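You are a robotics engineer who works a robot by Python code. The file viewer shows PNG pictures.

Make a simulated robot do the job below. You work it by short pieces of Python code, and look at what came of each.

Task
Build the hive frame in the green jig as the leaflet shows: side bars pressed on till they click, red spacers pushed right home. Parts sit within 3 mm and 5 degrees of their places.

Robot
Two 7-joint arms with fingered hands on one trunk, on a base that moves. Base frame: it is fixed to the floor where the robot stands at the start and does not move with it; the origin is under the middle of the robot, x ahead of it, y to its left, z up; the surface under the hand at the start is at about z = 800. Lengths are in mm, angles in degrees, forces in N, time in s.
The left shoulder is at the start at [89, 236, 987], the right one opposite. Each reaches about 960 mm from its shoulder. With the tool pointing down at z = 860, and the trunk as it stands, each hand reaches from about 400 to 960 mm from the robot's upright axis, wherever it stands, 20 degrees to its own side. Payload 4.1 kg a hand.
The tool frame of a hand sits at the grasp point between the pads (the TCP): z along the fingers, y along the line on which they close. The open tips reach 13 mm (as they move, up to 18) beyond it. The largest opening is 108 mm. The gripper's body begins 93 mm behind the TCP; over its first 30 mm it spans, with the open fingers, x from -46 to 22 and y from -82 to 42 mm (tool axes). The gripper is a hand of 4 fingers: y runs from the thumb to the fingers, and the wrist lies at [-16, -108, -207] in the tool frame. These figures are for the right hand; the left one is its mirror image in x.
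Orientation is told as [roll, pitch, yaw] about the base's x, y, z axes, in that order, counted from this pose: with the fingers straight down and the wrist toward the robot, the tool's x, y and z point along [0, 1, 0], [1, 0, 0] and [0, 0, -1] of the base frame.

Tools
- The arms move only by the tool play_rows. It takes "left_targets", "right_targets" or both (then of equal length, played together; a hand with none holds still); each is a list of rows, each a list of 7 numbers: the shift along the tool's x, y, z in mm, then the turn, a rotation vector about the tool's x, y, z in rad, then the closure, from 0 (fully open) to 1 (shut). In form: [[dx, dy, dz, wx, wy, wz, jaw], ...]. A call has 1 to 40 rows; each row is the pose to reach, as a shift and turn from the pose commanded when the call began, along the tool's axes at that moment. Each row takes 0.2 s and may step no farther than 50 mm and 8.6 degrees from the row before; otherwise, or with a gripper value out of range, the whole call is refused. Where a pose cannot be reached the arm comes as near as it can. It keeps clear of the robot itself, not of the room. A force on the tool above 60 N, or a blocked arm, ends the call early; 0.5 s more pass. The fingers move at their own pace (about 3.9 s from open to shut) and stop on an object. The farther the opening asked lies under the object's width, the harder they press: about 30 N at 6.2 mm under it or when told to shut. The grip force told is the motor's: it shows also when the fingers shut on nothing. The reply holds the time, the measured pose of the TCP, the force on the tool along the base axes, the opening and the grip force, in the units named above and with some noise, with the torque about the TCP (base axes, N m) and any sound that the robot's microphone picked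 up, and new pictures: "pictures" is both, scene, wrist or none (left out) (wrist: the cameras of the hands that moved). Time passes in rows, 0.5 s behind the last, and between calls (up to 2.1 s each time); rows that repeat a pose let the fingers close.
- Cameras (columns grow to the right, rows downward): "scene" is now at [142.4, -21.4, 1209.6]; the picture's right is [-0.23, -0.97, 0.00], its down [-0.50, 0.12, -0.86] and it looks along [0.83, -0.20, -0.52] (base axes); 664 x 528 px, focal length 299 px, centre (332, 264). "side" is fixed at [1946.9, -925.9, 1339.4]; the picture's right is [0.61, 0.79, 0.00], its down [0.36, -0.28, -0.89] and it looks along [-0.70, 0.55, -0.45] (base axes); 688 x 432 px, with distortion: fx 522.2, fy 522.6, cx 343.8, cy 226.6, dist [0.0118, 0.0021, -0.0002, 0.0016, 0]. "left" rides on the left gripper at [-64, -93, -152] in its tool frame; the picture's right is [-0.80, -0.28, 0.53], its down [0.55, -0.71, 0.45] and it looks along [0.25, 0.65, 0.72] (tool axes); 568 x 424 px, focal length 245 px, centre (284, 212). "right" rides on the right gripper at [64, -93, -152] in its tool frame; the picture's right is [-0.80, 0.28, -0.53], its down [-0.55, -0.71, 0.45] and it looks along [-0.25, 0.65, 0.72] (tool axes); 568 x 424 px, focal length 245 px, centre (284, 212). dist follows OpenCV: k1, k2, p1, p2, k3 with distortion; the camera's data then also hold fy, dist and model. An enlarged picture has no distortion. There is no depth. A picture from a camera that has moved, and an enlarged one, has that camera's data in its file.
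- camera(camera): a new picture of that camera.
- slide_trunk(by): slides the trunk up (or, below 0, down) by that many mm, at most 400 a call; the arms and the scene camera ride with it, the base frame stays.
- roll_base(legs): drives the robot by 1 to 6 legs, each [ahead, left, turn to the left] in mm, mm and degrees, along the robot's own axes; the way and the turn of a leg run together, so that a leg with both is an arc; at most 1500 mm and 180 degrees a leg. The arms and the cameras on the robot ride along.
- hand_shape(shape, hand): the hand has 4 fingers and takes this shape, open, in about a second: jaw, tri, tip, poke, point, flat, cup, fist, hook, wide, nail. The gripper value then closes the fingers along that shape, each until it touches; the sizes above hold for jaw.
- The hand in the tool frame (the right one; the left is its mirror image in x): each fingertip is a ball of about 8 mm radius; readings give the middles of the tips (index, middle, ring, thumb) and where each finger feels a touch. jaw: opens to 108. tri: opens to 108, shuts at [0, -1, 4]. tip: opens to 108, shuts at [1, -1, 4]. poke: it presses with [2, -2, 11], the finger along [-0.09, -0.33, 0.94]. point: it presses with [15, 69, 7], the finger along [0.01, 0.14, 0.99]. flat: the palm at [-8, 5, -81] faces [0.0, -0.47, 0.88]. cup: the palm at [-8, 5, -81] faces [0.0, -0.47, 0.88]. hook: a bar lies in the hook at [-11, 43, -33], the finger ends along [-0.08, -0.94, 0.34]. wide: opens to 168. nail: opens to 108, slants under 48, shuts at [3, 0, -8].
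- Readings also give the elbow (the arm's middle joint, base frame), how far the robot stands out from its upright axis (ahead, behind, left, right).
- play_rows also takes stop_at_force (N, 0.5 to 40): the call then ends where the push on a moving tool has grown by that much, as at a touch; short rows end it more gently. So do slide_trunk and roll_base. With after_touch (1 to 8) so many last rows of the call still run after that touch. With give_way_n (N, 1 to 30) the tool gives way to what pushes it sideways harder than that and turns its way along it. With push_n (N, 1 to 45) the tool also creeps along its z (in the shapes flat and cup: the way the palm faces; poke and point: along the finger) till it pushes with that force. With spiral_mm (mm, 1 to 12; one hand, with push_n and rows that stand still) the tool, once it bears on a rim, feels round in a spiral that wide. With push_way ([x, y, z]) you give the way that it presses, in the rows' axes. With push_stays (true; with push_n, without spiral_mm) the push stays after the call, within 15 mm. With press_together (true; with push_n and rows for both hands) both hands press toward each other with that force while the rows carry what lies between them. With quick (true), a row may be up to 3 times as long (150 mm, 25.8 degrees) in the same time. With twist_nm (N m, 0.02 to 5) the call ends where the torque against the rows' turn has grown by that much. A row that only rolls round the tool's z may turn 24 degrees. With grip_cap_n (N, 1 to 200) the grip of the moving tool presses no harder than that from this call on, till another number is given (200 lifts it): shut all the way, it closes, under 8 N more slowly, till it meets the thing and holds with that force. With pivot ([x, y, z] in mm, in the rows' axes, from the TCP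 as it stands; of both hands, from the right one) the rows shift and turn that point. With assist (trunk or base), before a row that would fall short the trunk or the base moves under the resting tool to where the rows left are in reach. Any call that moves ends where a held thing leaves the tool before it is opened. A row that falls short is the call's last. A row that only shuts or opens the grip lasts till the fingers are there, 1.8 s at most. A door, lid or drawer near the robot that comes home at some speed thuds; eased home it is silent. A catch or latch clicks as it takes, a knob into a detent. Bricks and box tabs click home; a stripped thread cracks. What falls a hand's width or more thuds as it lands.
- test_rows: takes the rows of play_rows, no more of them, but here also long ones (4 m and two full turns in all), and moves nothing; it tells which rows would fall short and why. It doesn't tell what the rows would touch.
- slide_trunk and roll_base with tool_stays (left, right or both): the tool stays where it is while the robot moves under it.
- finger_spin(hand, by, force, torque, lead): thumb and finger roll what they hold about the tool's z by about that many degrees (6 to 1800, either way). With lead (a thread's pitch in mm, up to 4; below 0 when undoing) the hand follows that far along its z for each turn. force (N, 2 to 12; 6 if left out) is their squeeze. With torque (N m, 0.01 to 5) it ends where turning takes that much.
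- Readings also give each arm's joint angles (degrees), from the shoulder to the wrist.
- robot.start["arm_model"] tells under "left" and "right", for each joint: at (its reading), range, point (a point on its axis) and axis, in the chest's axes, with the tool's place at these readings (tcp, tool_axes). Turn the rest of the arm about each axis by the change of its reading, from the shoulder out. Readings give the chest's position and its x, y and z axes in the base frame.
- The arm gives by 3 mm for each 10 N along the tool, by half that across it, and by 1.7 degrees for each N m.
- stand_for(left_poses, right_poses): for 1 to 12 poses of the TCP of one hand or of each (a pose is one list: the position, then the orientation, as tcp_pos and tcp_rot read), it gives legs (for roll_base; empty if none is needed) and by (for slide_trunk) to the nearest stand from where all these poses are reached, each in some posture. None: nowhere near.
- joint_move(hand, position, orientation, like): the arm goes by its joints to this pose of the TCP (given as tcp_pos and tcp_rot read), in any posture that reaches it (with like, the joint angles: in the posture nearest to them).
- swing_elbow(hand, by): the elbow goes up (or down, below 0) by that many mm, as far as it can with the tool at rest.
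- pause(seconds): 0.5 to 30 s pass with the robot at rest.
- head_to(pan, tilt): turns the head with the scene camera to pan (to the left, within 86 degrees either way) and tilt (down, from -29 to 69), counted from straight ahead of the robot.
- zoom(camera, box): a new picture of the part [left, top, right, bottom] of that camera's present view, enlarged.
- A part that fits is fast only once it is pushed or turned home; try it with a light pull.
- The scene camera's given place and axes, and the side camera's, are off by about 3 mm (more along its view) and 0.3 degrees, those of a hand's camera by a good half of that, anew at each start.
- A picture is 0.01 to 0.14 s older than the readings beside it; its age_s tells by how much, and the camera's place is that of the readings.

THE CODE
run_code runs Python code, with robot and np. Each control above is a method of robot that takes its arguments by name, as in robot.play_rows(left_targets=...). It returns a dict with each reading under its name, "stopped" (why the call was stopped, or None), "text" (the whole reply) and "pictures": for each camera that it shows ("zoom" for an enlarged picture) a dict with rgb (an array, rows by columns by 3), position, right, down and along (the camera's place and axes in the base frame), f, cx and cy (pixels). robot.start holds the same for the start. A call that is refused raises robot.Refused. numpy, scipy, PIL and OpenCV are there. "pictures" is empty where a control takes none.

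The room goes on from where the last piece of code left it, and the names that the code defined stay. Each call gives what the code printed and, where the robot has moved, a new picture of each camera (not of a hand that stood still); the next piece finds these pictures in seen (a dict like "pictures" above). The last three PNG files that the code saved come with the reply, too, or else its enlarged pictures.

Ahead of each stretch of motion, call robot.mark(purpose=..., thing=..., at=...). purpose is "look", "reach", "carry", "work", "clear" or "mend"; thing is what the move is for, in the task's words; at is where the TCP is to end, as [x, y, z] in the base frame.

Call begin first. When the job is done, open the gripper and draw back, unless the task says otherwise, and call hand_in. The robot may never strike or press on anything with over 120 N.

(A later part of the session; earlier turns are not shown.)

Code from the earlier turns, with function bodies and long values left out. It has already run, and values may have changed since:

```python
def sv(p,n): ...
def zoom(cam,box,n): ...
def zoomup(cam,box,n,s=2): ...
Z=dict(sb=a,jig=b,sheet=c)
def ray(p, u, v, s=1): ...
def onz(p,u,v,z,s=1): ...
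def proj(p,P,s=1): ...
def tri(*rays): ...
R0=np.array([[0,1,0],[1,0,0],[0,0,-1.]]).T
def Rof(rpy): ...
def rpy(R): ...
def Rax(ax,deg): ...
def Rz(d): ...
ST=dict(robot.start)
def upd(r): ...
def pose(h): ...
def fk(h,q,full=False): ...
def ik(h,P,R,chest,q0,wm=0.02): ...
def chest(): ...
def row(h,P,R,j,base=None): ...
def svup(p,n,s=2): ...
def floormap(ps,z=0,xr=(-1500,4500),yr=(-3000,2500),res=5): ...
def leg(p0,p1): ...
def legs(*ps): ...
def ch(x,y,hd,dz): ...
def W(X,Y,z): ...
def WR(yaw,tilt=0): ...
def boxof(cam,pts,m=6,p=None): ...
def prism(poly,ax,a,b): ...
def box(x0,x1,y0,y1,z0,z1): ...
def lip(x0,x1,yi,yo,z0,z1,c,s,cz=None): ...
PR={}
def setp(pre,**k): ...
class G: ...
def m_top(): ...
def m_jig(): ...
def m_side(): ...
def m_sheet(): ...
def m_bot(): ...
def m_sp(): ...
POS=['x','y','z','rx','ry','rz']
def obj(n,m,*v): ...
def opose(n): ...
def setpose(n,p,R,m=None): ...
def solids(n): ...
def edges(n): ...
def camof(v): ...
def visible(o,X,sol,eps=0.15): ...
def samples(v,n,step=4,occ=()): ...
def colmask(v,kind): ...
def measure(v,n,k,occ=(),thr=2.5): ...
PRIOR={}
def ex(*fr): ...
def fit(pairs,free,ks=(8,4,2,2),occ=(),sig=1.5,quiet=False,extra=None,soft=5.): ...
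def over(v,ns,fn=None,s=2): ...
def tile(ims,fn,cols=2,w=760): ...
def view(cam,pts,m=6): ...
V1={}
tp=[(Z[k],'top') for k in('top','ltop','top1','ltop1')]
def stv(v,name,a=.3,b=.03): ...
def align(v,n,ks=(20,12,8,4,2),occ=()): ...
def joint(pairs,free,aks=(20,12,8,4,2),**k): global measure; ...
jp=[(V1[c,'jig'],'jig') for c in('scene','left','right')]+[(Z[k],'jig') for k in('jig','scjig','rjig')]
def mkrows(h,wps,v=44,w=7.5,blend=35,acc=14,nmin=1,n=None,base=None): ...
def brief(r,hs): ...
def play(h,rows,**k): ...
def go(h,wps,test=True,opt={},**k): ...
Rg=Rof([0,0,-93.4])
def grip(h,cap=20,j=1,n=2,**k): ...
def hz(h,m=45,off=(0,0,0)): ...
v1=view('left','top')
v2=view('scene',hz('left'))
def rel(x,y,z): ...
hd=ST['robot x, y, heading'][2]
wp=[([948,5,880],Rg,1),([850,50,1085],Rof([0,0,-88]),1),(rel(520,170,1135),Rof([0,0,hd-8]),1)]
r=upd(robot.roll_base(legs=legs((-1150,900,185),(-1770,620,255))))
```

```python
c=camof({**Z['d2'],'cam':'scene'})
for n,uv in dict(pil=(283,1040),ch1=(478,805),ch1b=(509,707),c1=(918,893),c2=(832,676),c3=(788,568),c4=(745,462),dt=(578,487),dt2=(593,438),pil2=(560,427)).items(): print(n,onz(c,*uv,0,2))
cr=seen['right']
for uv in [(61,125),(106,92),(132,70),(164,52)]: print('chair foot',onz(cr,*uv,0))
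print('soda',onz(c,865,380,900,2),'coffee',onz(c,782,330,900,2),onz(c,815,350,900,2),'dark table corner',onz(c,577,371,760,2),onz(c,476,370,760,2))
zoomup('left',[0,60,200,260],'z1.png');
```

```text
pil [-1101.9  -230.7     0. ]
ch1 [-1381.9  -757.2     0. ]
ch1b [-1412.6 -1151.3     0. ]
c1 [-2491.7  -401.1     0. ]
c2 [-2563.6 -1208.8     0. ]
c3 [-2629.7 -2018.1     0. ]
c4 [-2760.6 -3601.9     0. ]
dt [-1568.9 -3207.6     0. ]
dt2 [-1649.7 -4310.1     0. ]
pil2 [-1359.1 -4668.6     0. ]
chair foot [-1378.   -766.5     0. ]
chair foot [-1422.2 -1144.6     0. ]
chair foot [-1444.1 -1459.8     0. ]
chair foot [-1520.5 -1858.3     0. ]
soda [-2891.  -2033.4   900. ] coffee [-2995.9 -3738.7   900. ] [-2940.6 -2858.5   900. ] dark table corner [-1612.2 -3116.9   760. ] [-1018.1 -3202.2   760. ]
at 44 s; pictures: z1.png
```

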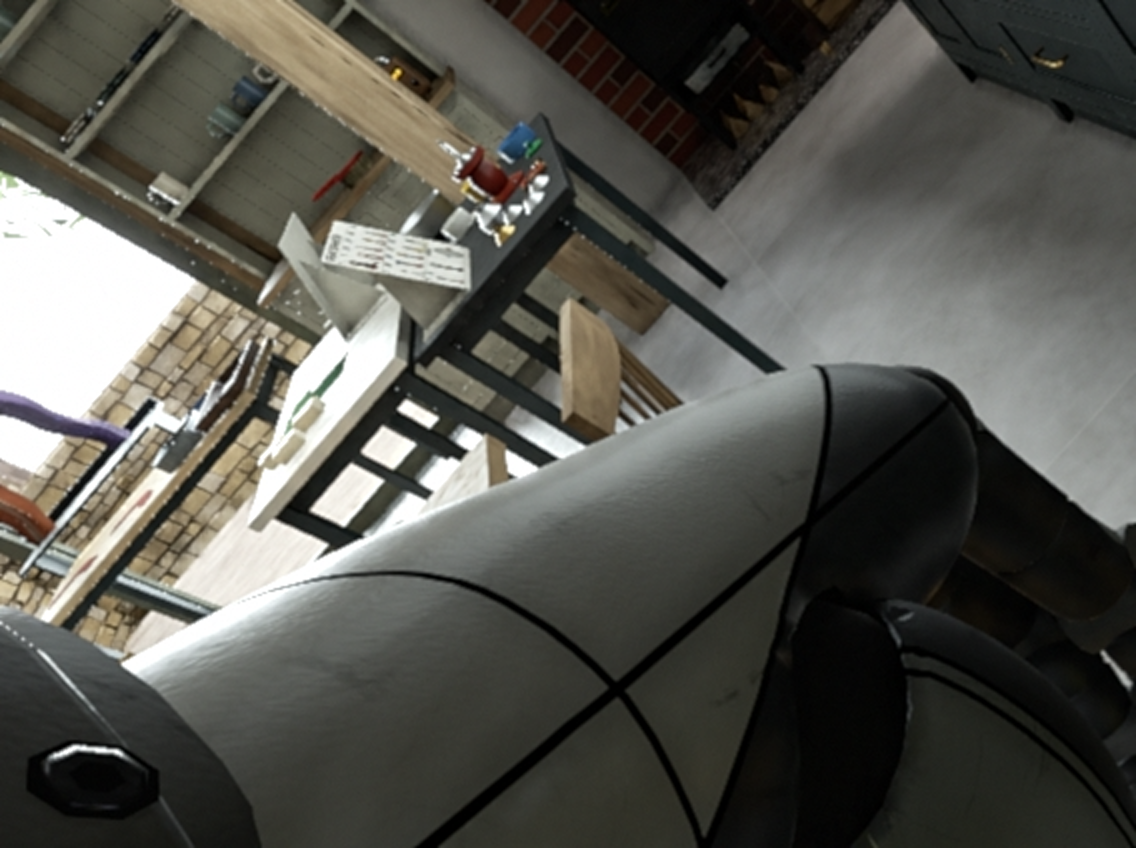

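```python
r=upd(robot.roll_base(legs=legs((-1880,50,-94.7),(-1975,-1150,-94.7),(-2045,-2150,-94.7),(-1800,-2620,-15))));print(r['text'][-330:],r['stopped'])
Z['d3']=r['pictures']['scene'];svup(Z['d3'],'z1.png')
```

```text
-3206.9, 1275.8]
trunk travel left (down, up): [-683.0, 257.0]
robot x, y, heading: [-1816.4, -2605.1, -14.9]
stands out: [588.0, 289.0, 588.0, 621.0]
chest position: [-1807.8, -2606.8, 1175.7]
chest axes: [[0.9668, -0.2554, -0.0037], [0.2554, 0.9668, 0.0002], [0.0035, -0.0011, 1.0]]
head pan, tilt: [8.0, 25.0]
cut short: leg 4 None
at 65 s; pictures: scene, right, left, side, z1.png
```

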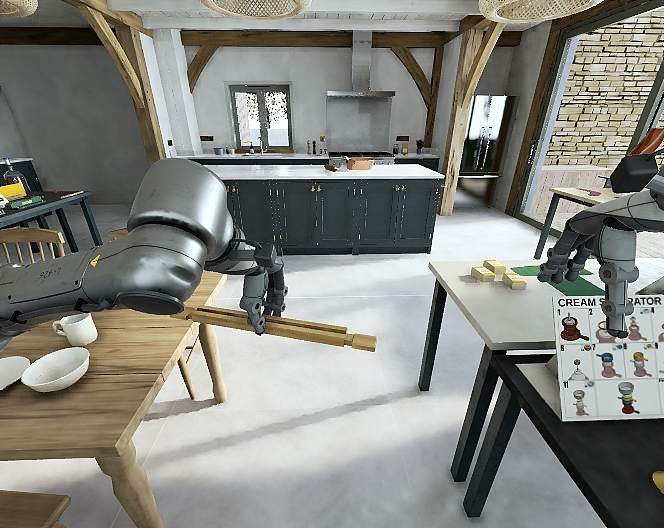

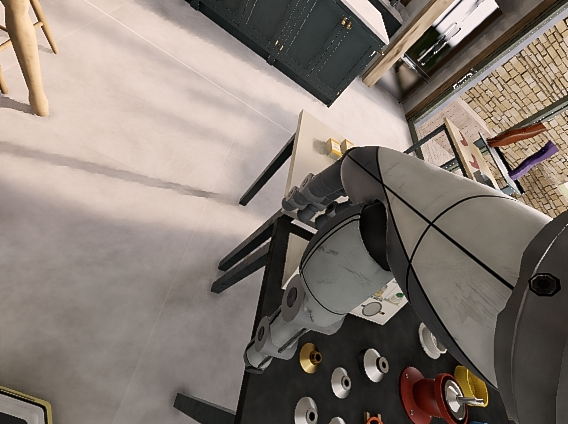

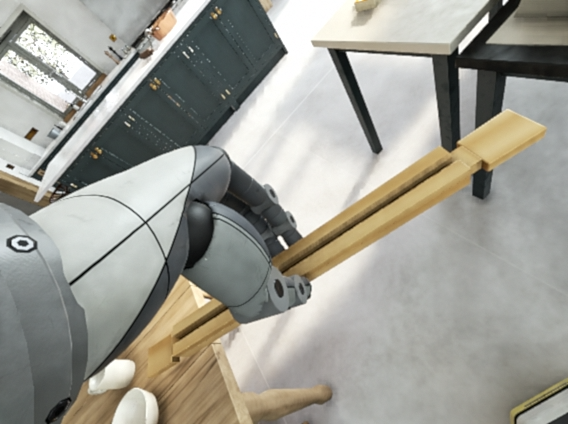

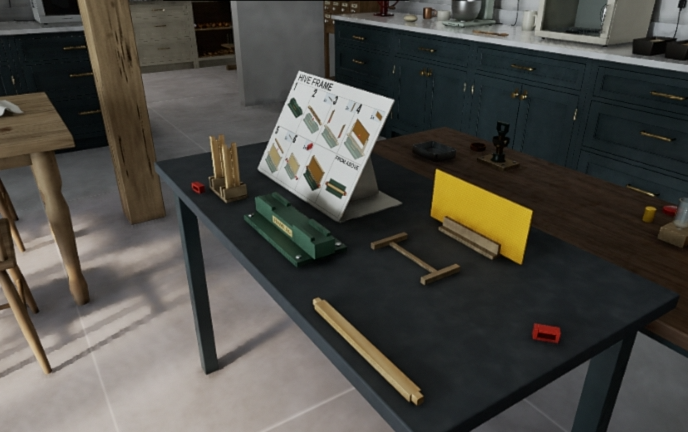

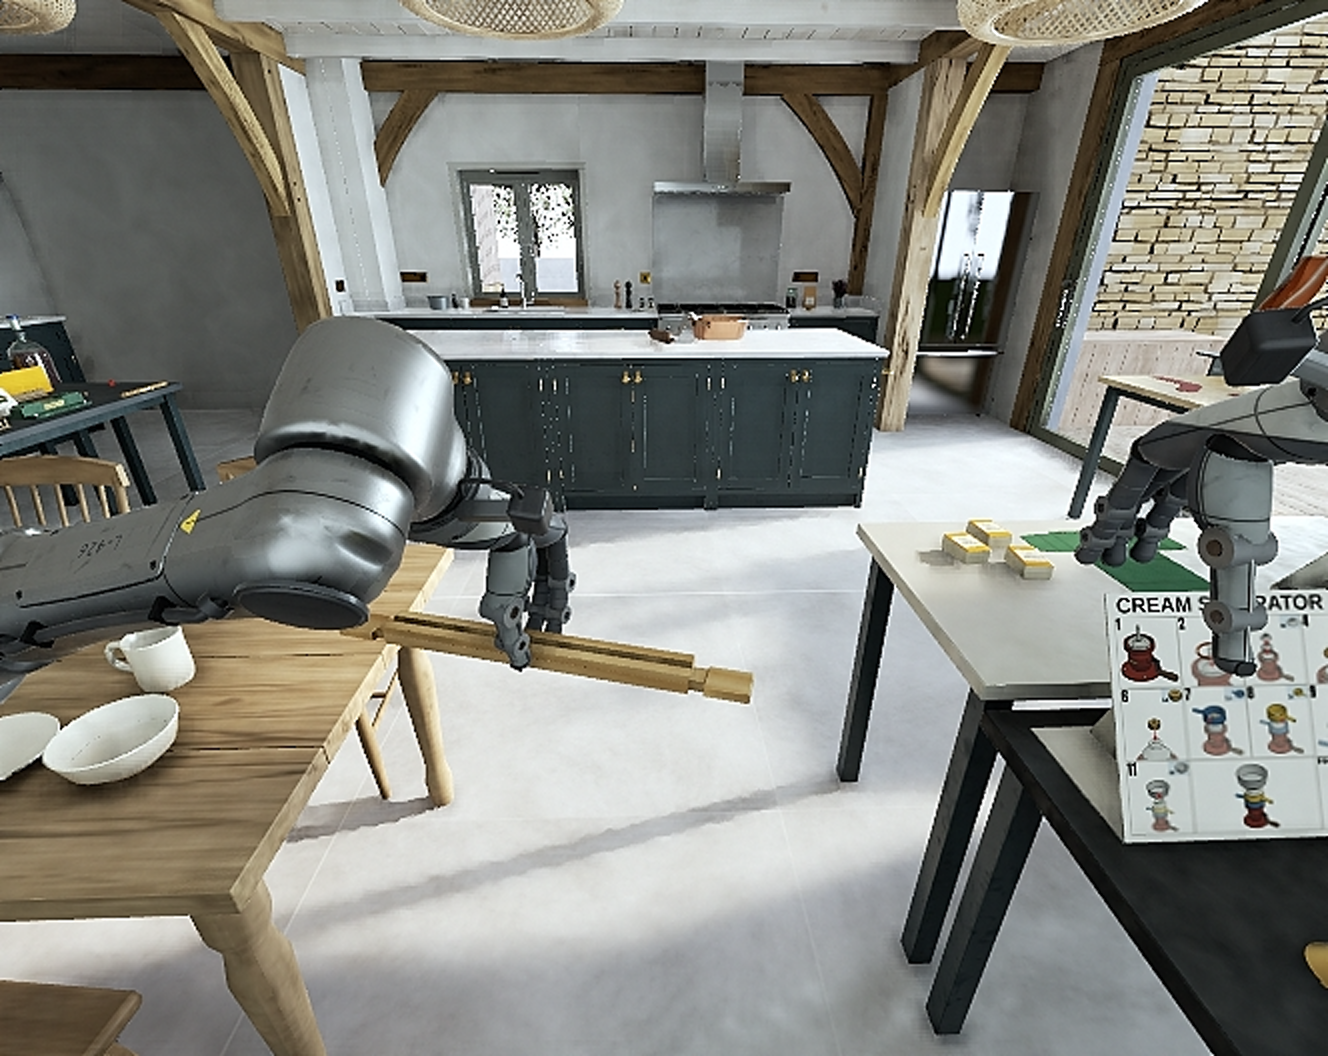

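```python
def W(X,Y,z):
    p,R=opose('jig');return np.array([p[0],p[1],z])+R@[X,Y,0]
def WR(yaw,tilt=0): return opose('jig')[1]@Rax([0,1,0],tilt)@Rz(90+yaw)@R0
def inJ(P):
    p,R=opose('jig');return R.T@(np.array(P)-[p[0],p[1],0])
c=W(60,-555,0);print(c)
r=upd(robot.roll_base(legs=legs((-750,-2730,-4.7),(280,-2820,-4.7),(850,-2350,85.4),(1030,-1450,85.4),(c[0],c[1],85.4))));print(r['text'][-330:],r['stopped'])
r=upd(robot.head_to(pan=6,tilt=48));print(r['text'])
```

```text
[1077.3 -947.9    0. ]
 [1543.3, -653.9, 1272.7]
trunk travel left (down, up): [-683.0, 257.0]
robot x, y, heading: [995.6, -948.2, 88.6]
stands out: [588.0, 289.0, 588.0, 621.0]
chest position: [997.0, -945.5, 1176.8]
chest axes: [[0.0279, 0.9996, -0.0036], [-0.9996, 0.0279, 0.0003], [0.0004, 0.0035, 1.0]]
head pan, tilt: [8.0, 25.0]
cut short: leg 3 None
t: 92.8
left_tcp_pos: [840.1, -424.2, 1135.7]
left_tcp_rot: [-0.1, 0.0, 80.3]
left_force: [0.4, 0.2, -1.2]
left_moment: [-0.02, 0.0, -0.01]
left_grip_width: 18.7
left_grip_force: 19.8
left_shape: jaw
left_fingertips: [[-10.2, 15.1, 3.8], [9.9, 14.9, 4.3], [27.1, 14.3, -0.1], [0.9, -20.7, 2.9]]
left_touch: [[-10.6, 10.3, 3.9], [8.9, 10.6, 3.4], [27.2, 9.5, 0.0], [0.6, -15.5, 2.9]]
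left_joint angles: [69.6, 63.9, -36.5, 142.3, 73.5, -101.6, 77.5]
left_elbow: [498.0, -580.9, 1199.3]
right_tcp_pos: [1254.4, -449.4, 1221.4]
right_tcp_rot: [-0.1, 0.2, 88.4]
right_force: [0.3, 0.2, -0.2]
right_moment: [0.01, -0.02, -0.01]
right_grip_width: 107.6
right_grip_force: 0.0
right_shape: jaw
right_fingertips: [[8.3, 61.7, 3.9], [-9.9, 62.2, 4.5], [-28.3, 61.5, -0.3], [-7.2, -61.6, 2.2]]
right_joint angles: [79.3, 75.3, -30.4, 114.4, -95.9, 103.5, -126.1]
right_elbow: [1543.3, -653.9, 1272.7]
trunk travel left (down, up): [-683.0, 257.0]
robot x, y, heading: [995.6, -948.3, 88.6]
stands out: [588.0, 289.0, 588.0, 621.0]
chest position: [996.9, -945.4, 1176.8]
chest axes: [[0.0279, 0.9996, -0.0037], [-0.9996, 0.0279, 0.0002], [0.0003, 0.0037, 1.0]]
head pan, tilt: [6.0, 47.9]
at 93 s; pictures: scene, right, left, side
```

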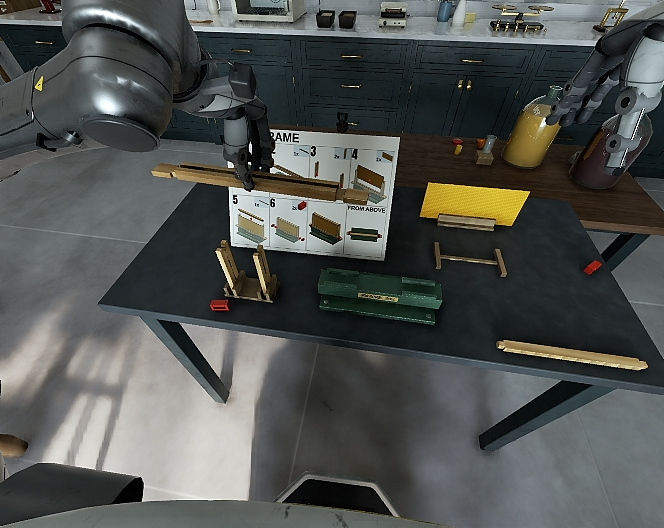

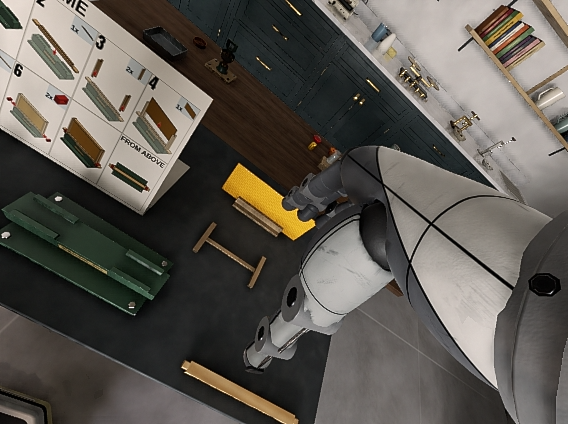

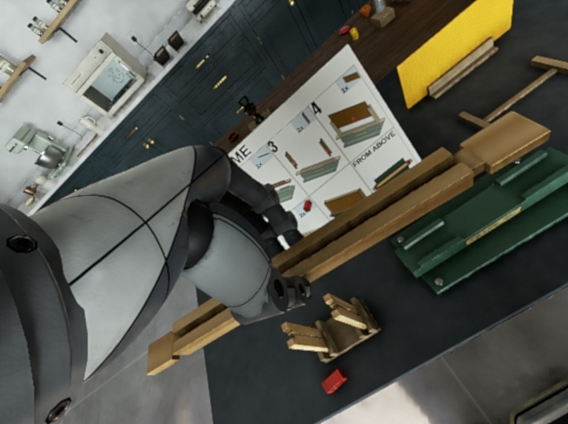

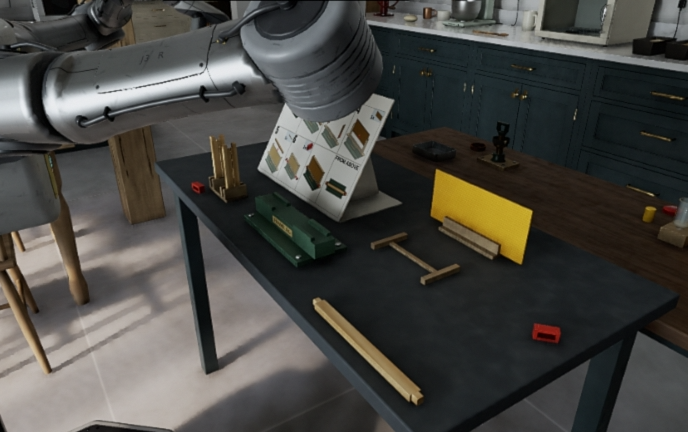

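```python
V2={}
for c,ns in dict(scene=['jig','sA','sB','p1','p2','bot','sheet'],right=['jig','bot','sheet'],left=['jig','sA','sB','p1','sheet'],side=['p1','p2','sheet']).items():
    for n in ns: V2[c,n]=view(c,n,m=8)
jp+= [(V2[c,'jig'],'jig') for c in('scene','right','left')]
CAMS=ex('cscene','cleft','cright','cside')
joint(jp+tp,ex('J','T','jig:x,y,z,rz','top:x,y,z,rz')+CAMS)
obj('sA',m_side,718,-391,805,0,0,-4);obj('sB',m_side,798,-395,805,0,0,-4)
tile([over(V2[c,n],[n]) for c,n in [('scene','sA'),('scene','sB'),('left','sA'),('left','sB'),('scene','p1'),('scene','p2')]],'z1.png',cols=3,w=560)
tile([over(V2[c,n],[n]) for c,n in [('scene','bot'),('right','bot'),('scene','sheet'),('right','sheet'),('side','sheet'),('side','p2')]],'z2.png',cols=3,w=560)
zoomup('scene',[228,195,392,262],'z3.png');
```

```text
scene/jig:957:0.50 left/jig:929:0.51 right/jig:769:0.44 side/jig:878:0.31 scene/jig:383:0.39 right/jig:325:0.48 scene/jig:1343:0.44 right/jig:1141:0.31 left/jig:1054:0.42 scene/top:842:0.51 left/top:974:0.43 scene/top:1061:0.25 left/top:1061:0.26 left/top:820:0.34
J.Lp=259.83(0.18), J.wp=119.89(0.06), J.hp=10.24(0.11), J.Lk=277.73(0.16), J.wk=47.00(0.06), J.hk=43.77(0.12), J.r0=50.02(0.11), J.r1=124.13(0.12), J.yi=13.41(0.03), J.yo=23.85(0.03), J.hr=51.57(0.11), J.c=2.65(0.04), T.L=351.58(0.28), T.Lb=260.49(0.27), T.w=26.19(0.05), T.h=16.22(0.12), T.h0=9.18(0.17), T.g=3.78(0.06), T.c=2.05(0.04), T.n=11.11(0.15), T.wn=16.19(0.20), T.hn=8.93(0.18), T.hl=7.77(0.15), jig.x=1063.34(0.09), jig.y=-390.26(0.05), jig.z=800.00(0.34), jig.rz=-4.69(0.02), top.x=950.38(0.17), top.y=-0.30(0.07), top.z=798.42(0.31), top.rz=-3.44(0.02), cscene.x=-1.60(0.32), cscene.y=7.20(0.24), cscene.z=-0.85(0.24), cscene.rx=0.35(0.02), cscene.ry=-0.03(0.02), cscene.rz=-0.11(0.01), cleft.x=0.35(0.27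), cleft.y=2.00(0.21), cleft.z=1.38(0.24), cleft.rx=-0.05(0.02), cleft.ry=-0.09(0.02), cleft.rz=-0.11(0.02), cright.x=0.09(0.40), cright.y=0.26(0.38), cright.z=1.93(0.32), cright.rx=0.11(0.03), cright.ry=-0.09(0.03), cright.rz=-0.01(0.02), cside.x=-2.93(1.27), cside.y=0.42(1.33), cside.z=-1.77(1.39), cside.rx=-0.04(0.07), cside.ry=-0.14(0.07), cside.rz=0.06(0.08)
at 93 s; pictures: z1.png, z2.png, z3.png
```

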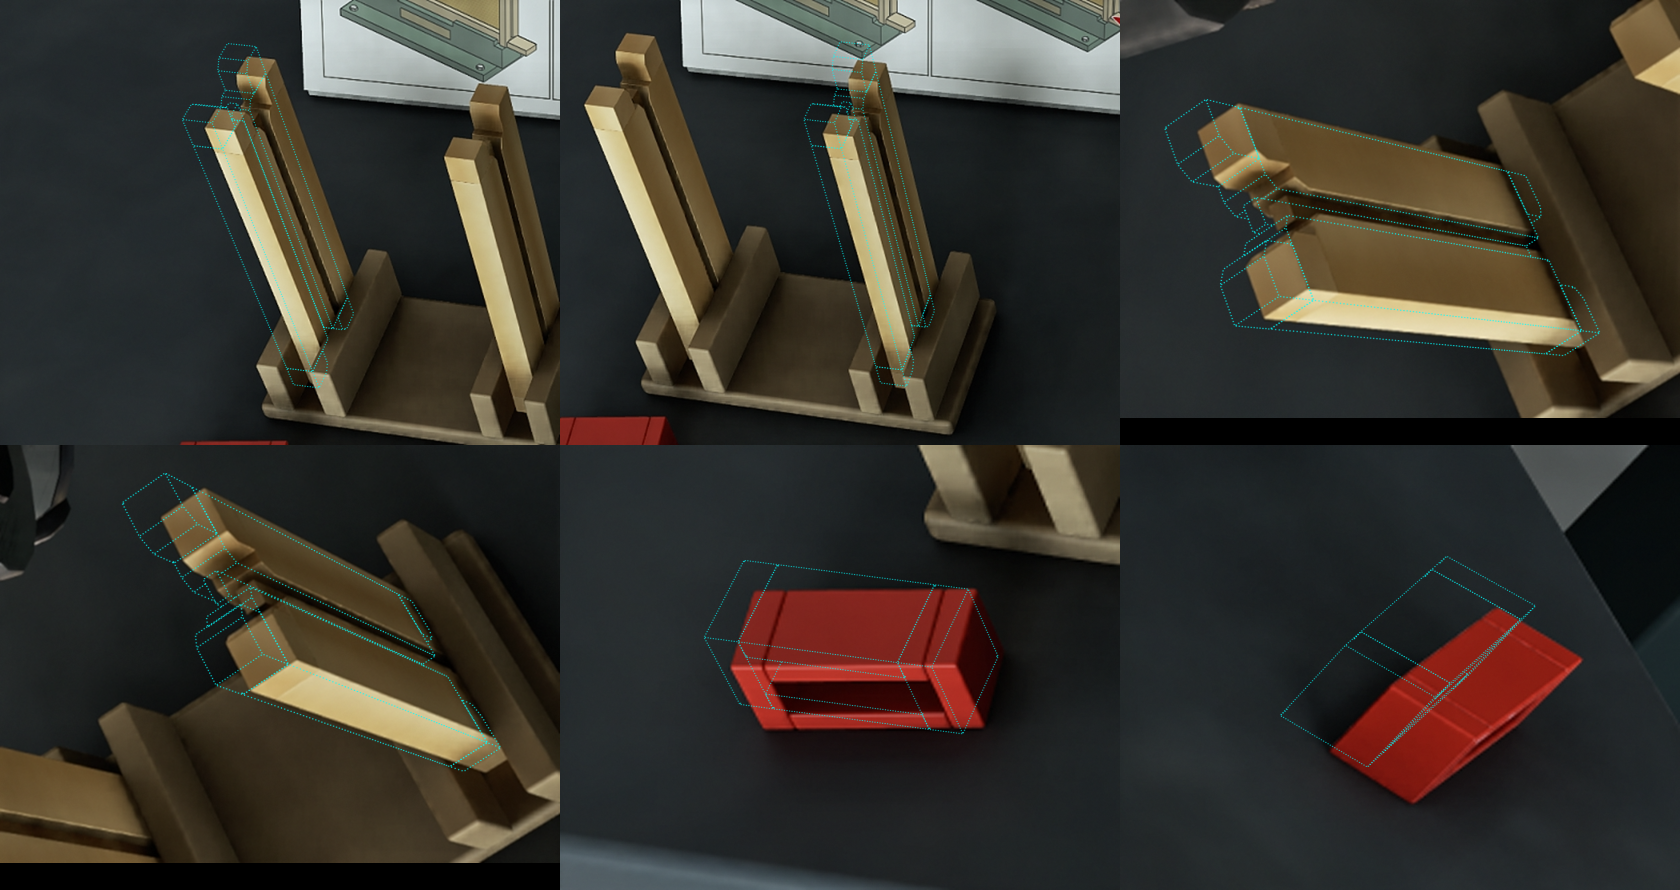

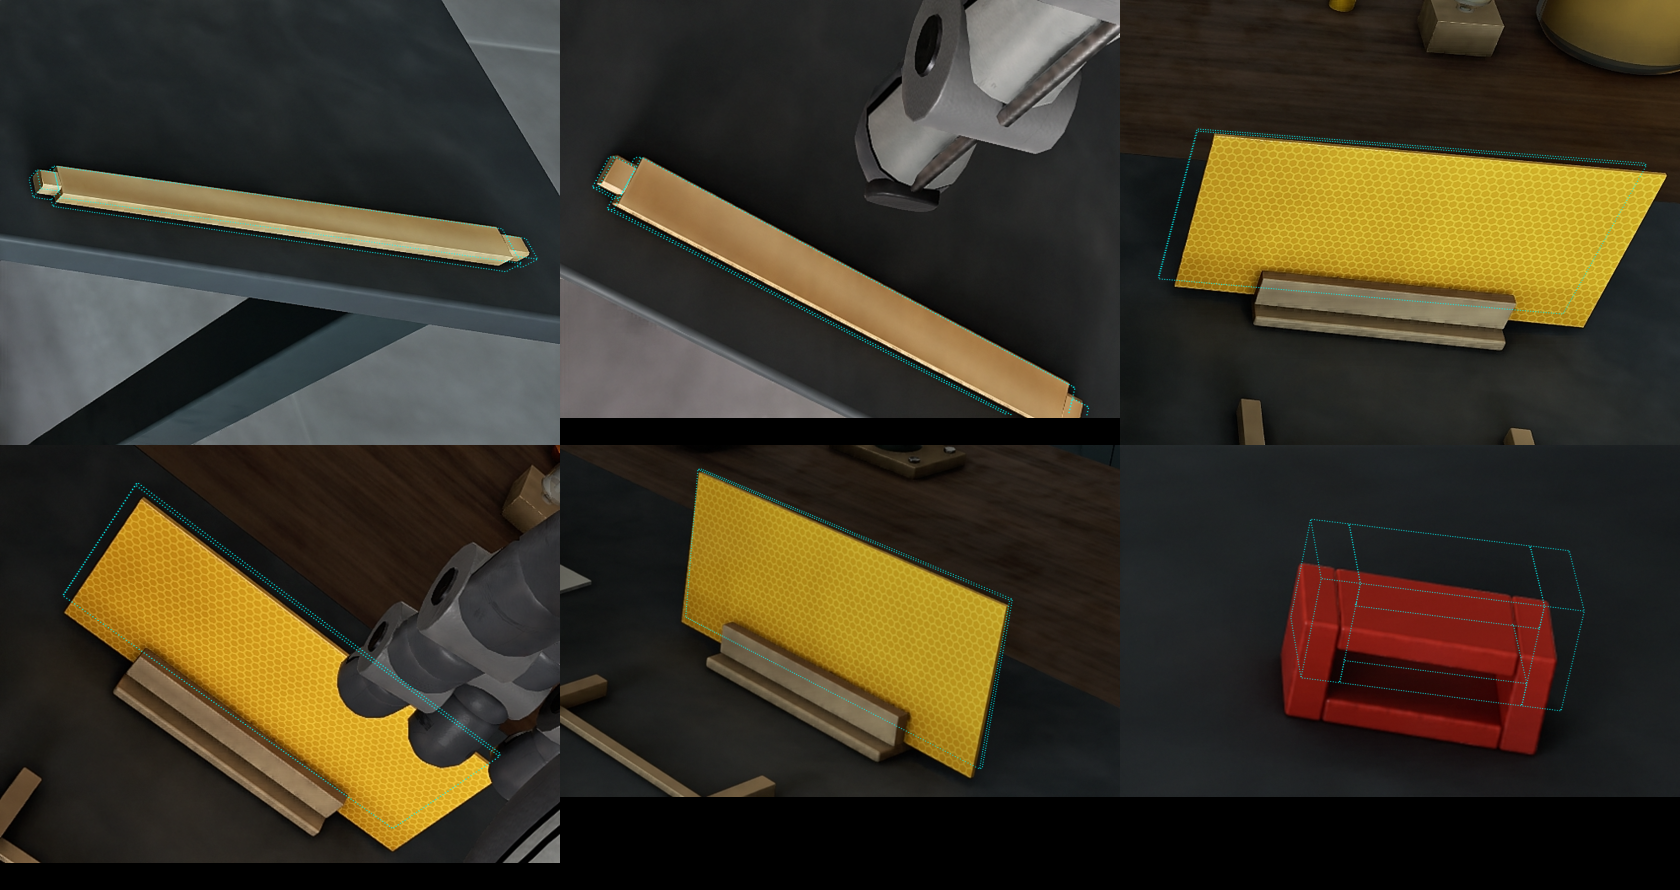

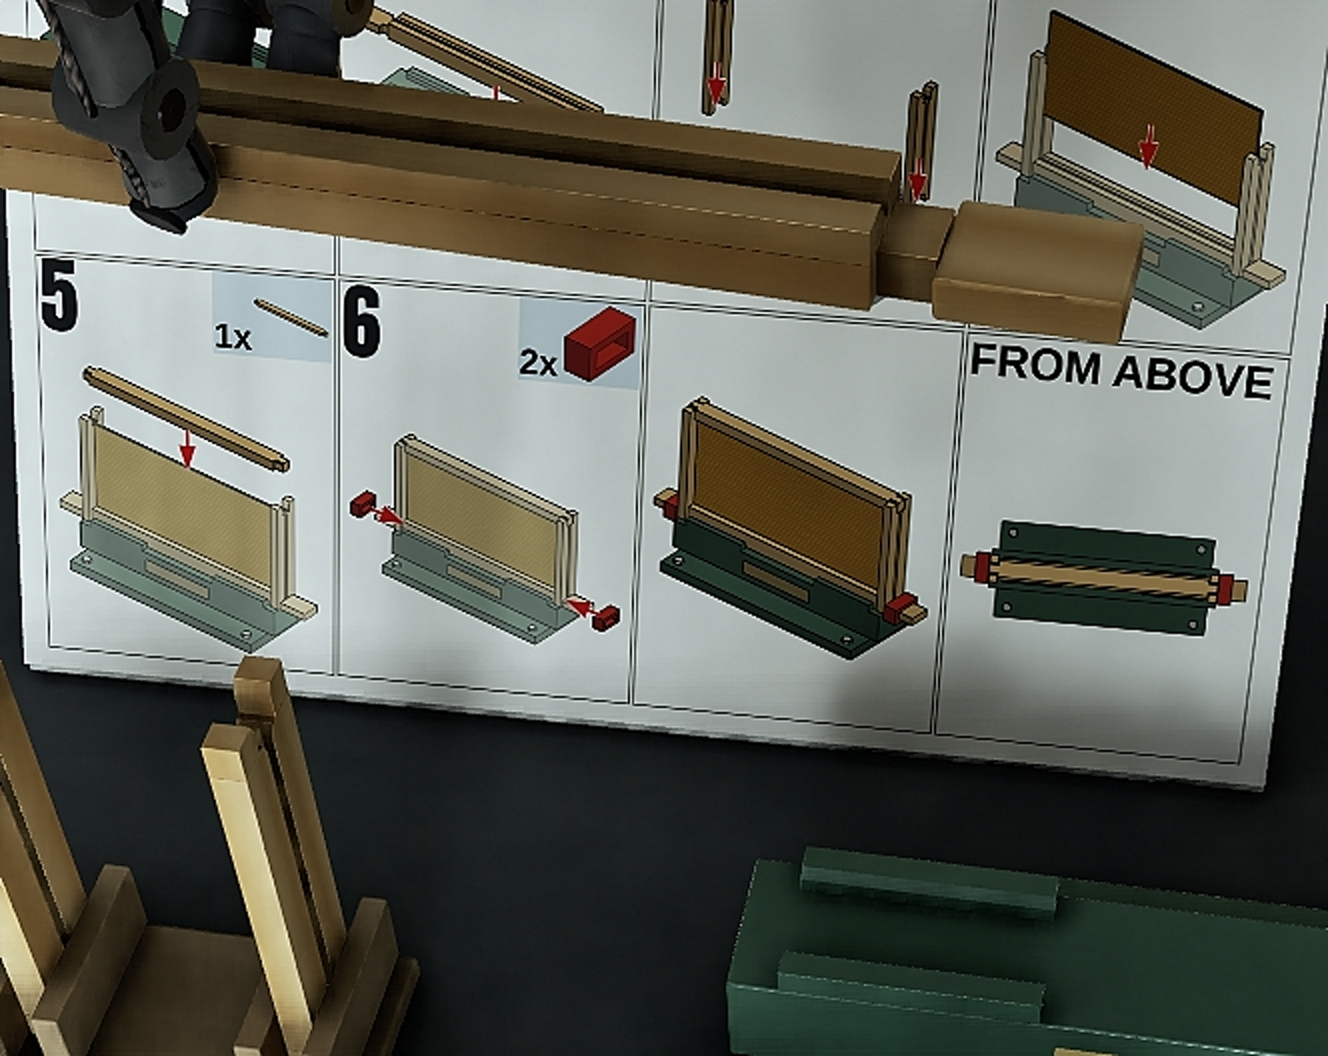

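```python
def camof(v):
    R=np.array([v['right'],v['down'],v['along']]).T;p=np.array(v['position'],float)
    dp,dR=opose('c'+v['cam']);p=p+R@dp;R=R@dR
    if v.get('st','')+'.x' in PR:
        dp,dR=opose(v['st']);p=p+R@dp;R=R@dR
    if 'stand' in v:
        dp,dR=opose(v['stand']);p=dR@p+dp;R=dR@R
    return dict(position=p,right=R[:,0],down=R[:,1],along=R[:,2],f=v['f'],cx=v['cx'],cy=v['cy'])
for s in('b0','b1'):
    setp(s,**dict(zip(POS,[0]*6)))
    for k,e in zip(POS,(3,3,1,.05,.05,.2)): PRIOR[s+'.'+k]=(0,e)
for k in('top','scjig','ltop','rjig'): Z[k]['stand']='b0'
for v in [Z['top1'],Z['ltop1'],tp[-1][0]]+[v for v in V1.values() if v]: v['stand']='b1'
p,R=pose('left')
setpose('th',p+R@[0,-2.3,15],R@np.array([[-1,0,0],[0,1,0],[0,0,-1.]]),m_top)
hv=[view('scene','th'),view('left','th')]
fit([(v,'th') for v in hv],ex('th'),ks=(16,10,6,3,2))
hp=[(v,'th') for v in hv]
fit(jp+tp+hp,ex('J','T','jig:x,y,z,rz','top:x,y,z,rz','th','b0:x,y,rz','b1:x,y,rz')+CAMS,ks=(4,3,2,2))
tile([over(v,['th']) for v in hv],'z1.png',w=840)
setp('S',H=134,z1=122);setp('sA',x=723,y=-392);setp('sB',x=803,y=-396)
setp('P',t=14,w=37,h=18,wi=27,hi=9.5);setp('p1',x=704,y=-450,rz=93);setp('p2',x=1617,y=-259)
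setp('sheet',x=1333,y=-89);setp('B',L=281,Lb=259,w=19,wt=12);setp('bot',y=-512,z=800)
grp={'sA':[V2['scene','sA'],V2['left','sA'],V1['scene','rack'],Z['sb'],V1['right','rack']],'sB':[V2['scene','sB'],V2['left','sB'],V1['scene','rack'],Z['sb'],V1['left','rack']],
'p1':[V2['scene','p1'],V2['left','p1'],V2['side','p1'],V1['scene','rack']],'p2':[V2['scene','p2'],V2['side','p2']],
'sheet':[V2[c,'sheet'] for c in('scene','left','right','side')],'bot':[V2['scene','bot'],V2['right','bot'],Z['bot']]}
for n,vs in grp.items():
    joint([(v,n) for v in vs],ex(n) if n in('sA','sB','sheet') else ex(n+':x,y,z,rz'),occ=('sA','sB'))
tile([over(v,[n]) for n in('sA','sB') for v in grp[n][:3]]+[over(v,['p1']) for v in grp['p1'][:3]],'z2.png',cols=3,w=560)
tile([over(v,[n]) for n in('sheet','bot','p2') for v in grp[n]],'z3.png',cols=3,w=560)
```

```text
scene/th:686:0.28 left/th:723:0.73
th.x=840.91(0.15), th.y=-431.62(0.11), th.z=1121.47(0.09), th.rx=-16.30(0.20), th.ry=-0.25(0.05), th.rz=-9.19(0.05)
scene/jig:958:0.45 left/jig:934:0.32 right/jig:773:0.52 side/jig:881:0.30 scene/jig:381:0.28 right/jig:321:0.69 scene/jig:1338:0.34 right/jig:1140:0.26 left/jig:1012:0.26 scene/top:842:0.48 left/top:978:0.45 scene/top:1062:0.25 left/top:1060:0.25 left/top:804:0.27 scene/th:784:0.26 left/th:716:0.71
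J.Lp=259.98(0.19), J.wp=119.90(0.08), J.hp=10.16(0.11), J.Lk=277.97(0.19), J.wk=46.99(0.07), J.hk=43.68(0.11), J.r0=49.95(0.10), J.r1=124.20(0.13), J.yi=13.41(0.03), J.yo=23.86(0.03), J.hr=51.47(0.11), J.c=2.66(0.04), T.L=351.71(0.28), T.Lb=260.69(0.25), T.w=26.19(0.05), T.h=16.37(0.10), T.h0=9.33(0.11), T.g=3.87(0.06), T.c=1.94(0.04), T.n=11.13(0.13), T.wn=16.18(0.19), T.hn=9.12(0.15), T.hl=7.85(0.12), jig.x=1063.57(0.21), jig.y=-390.25(0.16), jig.z=800.31(0.36), jig.rz=-4.73(0.03), top.x=950.06(0.39), top.y=-0.33(0.35), top.z=798.39(0.32), top.rz=-3.40(0.04), th.x=840.50(0.25), th.y=-430.62(0.31), th.z=1120.77(0.36), th.rx=-16.19(0.23), th.ry=-0.31(0.06), th.rz=-9.28(0.06), b0.x=-0.59(0.42), b0.y=-2.56(0.64), b0.rz=0.20(0.03), b1.x=-0.63(0.41), b1.y=-2.39(0.61), b1.rz=0.18(0.02), cscene.x=-3.41(0.42), cscene.y=6.99(0.28), cscene.z=-0.43(0.26), cscene.rx=0.36(0.02), cscene.ry=0.12(0.04), cscene.rz=-0.07(0.02), cleft.x=-0.27(0.37), cleft.y=2.04(0.23), cleft.z=1.66(0.26), cleft.rx=0.04(0.03), cleft.ry=-0.01(0.05), cleft.rz=-0.04(0.02), cright.x=-0.28(0.45), cright.y=0.26(0.38), cright.z=1.58(0.33), cright.rx=0.07(0.03), cright.ry=-0.01(0.04), cright.rz=0.02(0.03), cside.x=-2.97(1.31), cside.y=0.91(1.34), cside.z=-1.18(1.44), cside.rx=-0.01(0.07), cside.ry=-0.13(0.07), cside.rz=0.07(0.08)
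scene/sA:217:0.93 left/sA:407:0.76 scene/sA:395:1.01 side/sA:273:0.95 right/sA:268:0.84
sA.x=727.22(0.09), sA.y=-396.07(0.08), sA.z=810.48(0.07), sA.rx=-1.63(0.05), sA.ry=-2.37(0.05), sA.rz=1.20(0.11)
scene/sB:194:0.78 left/sB:543:0.84 scene/sB:292:1.20 side/sB:326:0.49 left/sB:367:0.58
sB.x=802.15(0.05), sB.y=-398.51(0.06), sB.z=810.77(0.07), sB.rx=-0.05(0.03), sB.ry=-0.13(0.03), sB.rz=-2.21(0.09)
scene/p1:219:0.80 left/p1:272:0.77 side/p1:126:0.47 scene/p1:124:0.49
p1.x=702.39(0.03), p1.y=-451.18(0.02), p1.z=807.02(0.04), p1.rz=93.92(0.09)
scene/p2:212:0.94 side/p2:244:0.74
p2.x=1618.48(0.02), p2.y=-261.75(0.03), p2.z=808.27(0.04), p2.rz=-50.36(0.10)
scene/sheet:376:0.29 left/sheet:305:0.84 right/sheet:337:0.28 side/sheet:307:0.82
sheet.x=1328.80(0.10), sheet.y=-95.66(0.15), sheet.z=808.31(0.12), sheet.rx=1.69(0.07), sheet.ry=0.37(0.05), sheet.rz=-4.15(0.06)
scene/bot:467:0.46 right/bot:428:0.95 side/bot:426:0.29
bot.x=1451.31(0.08), bot.y=-511.85(0.04), bot.z=798.56(0.09), bot.rz=-4.73(0.02)
at 93 s; pictures: z1.png, z2.png, z3.png
```

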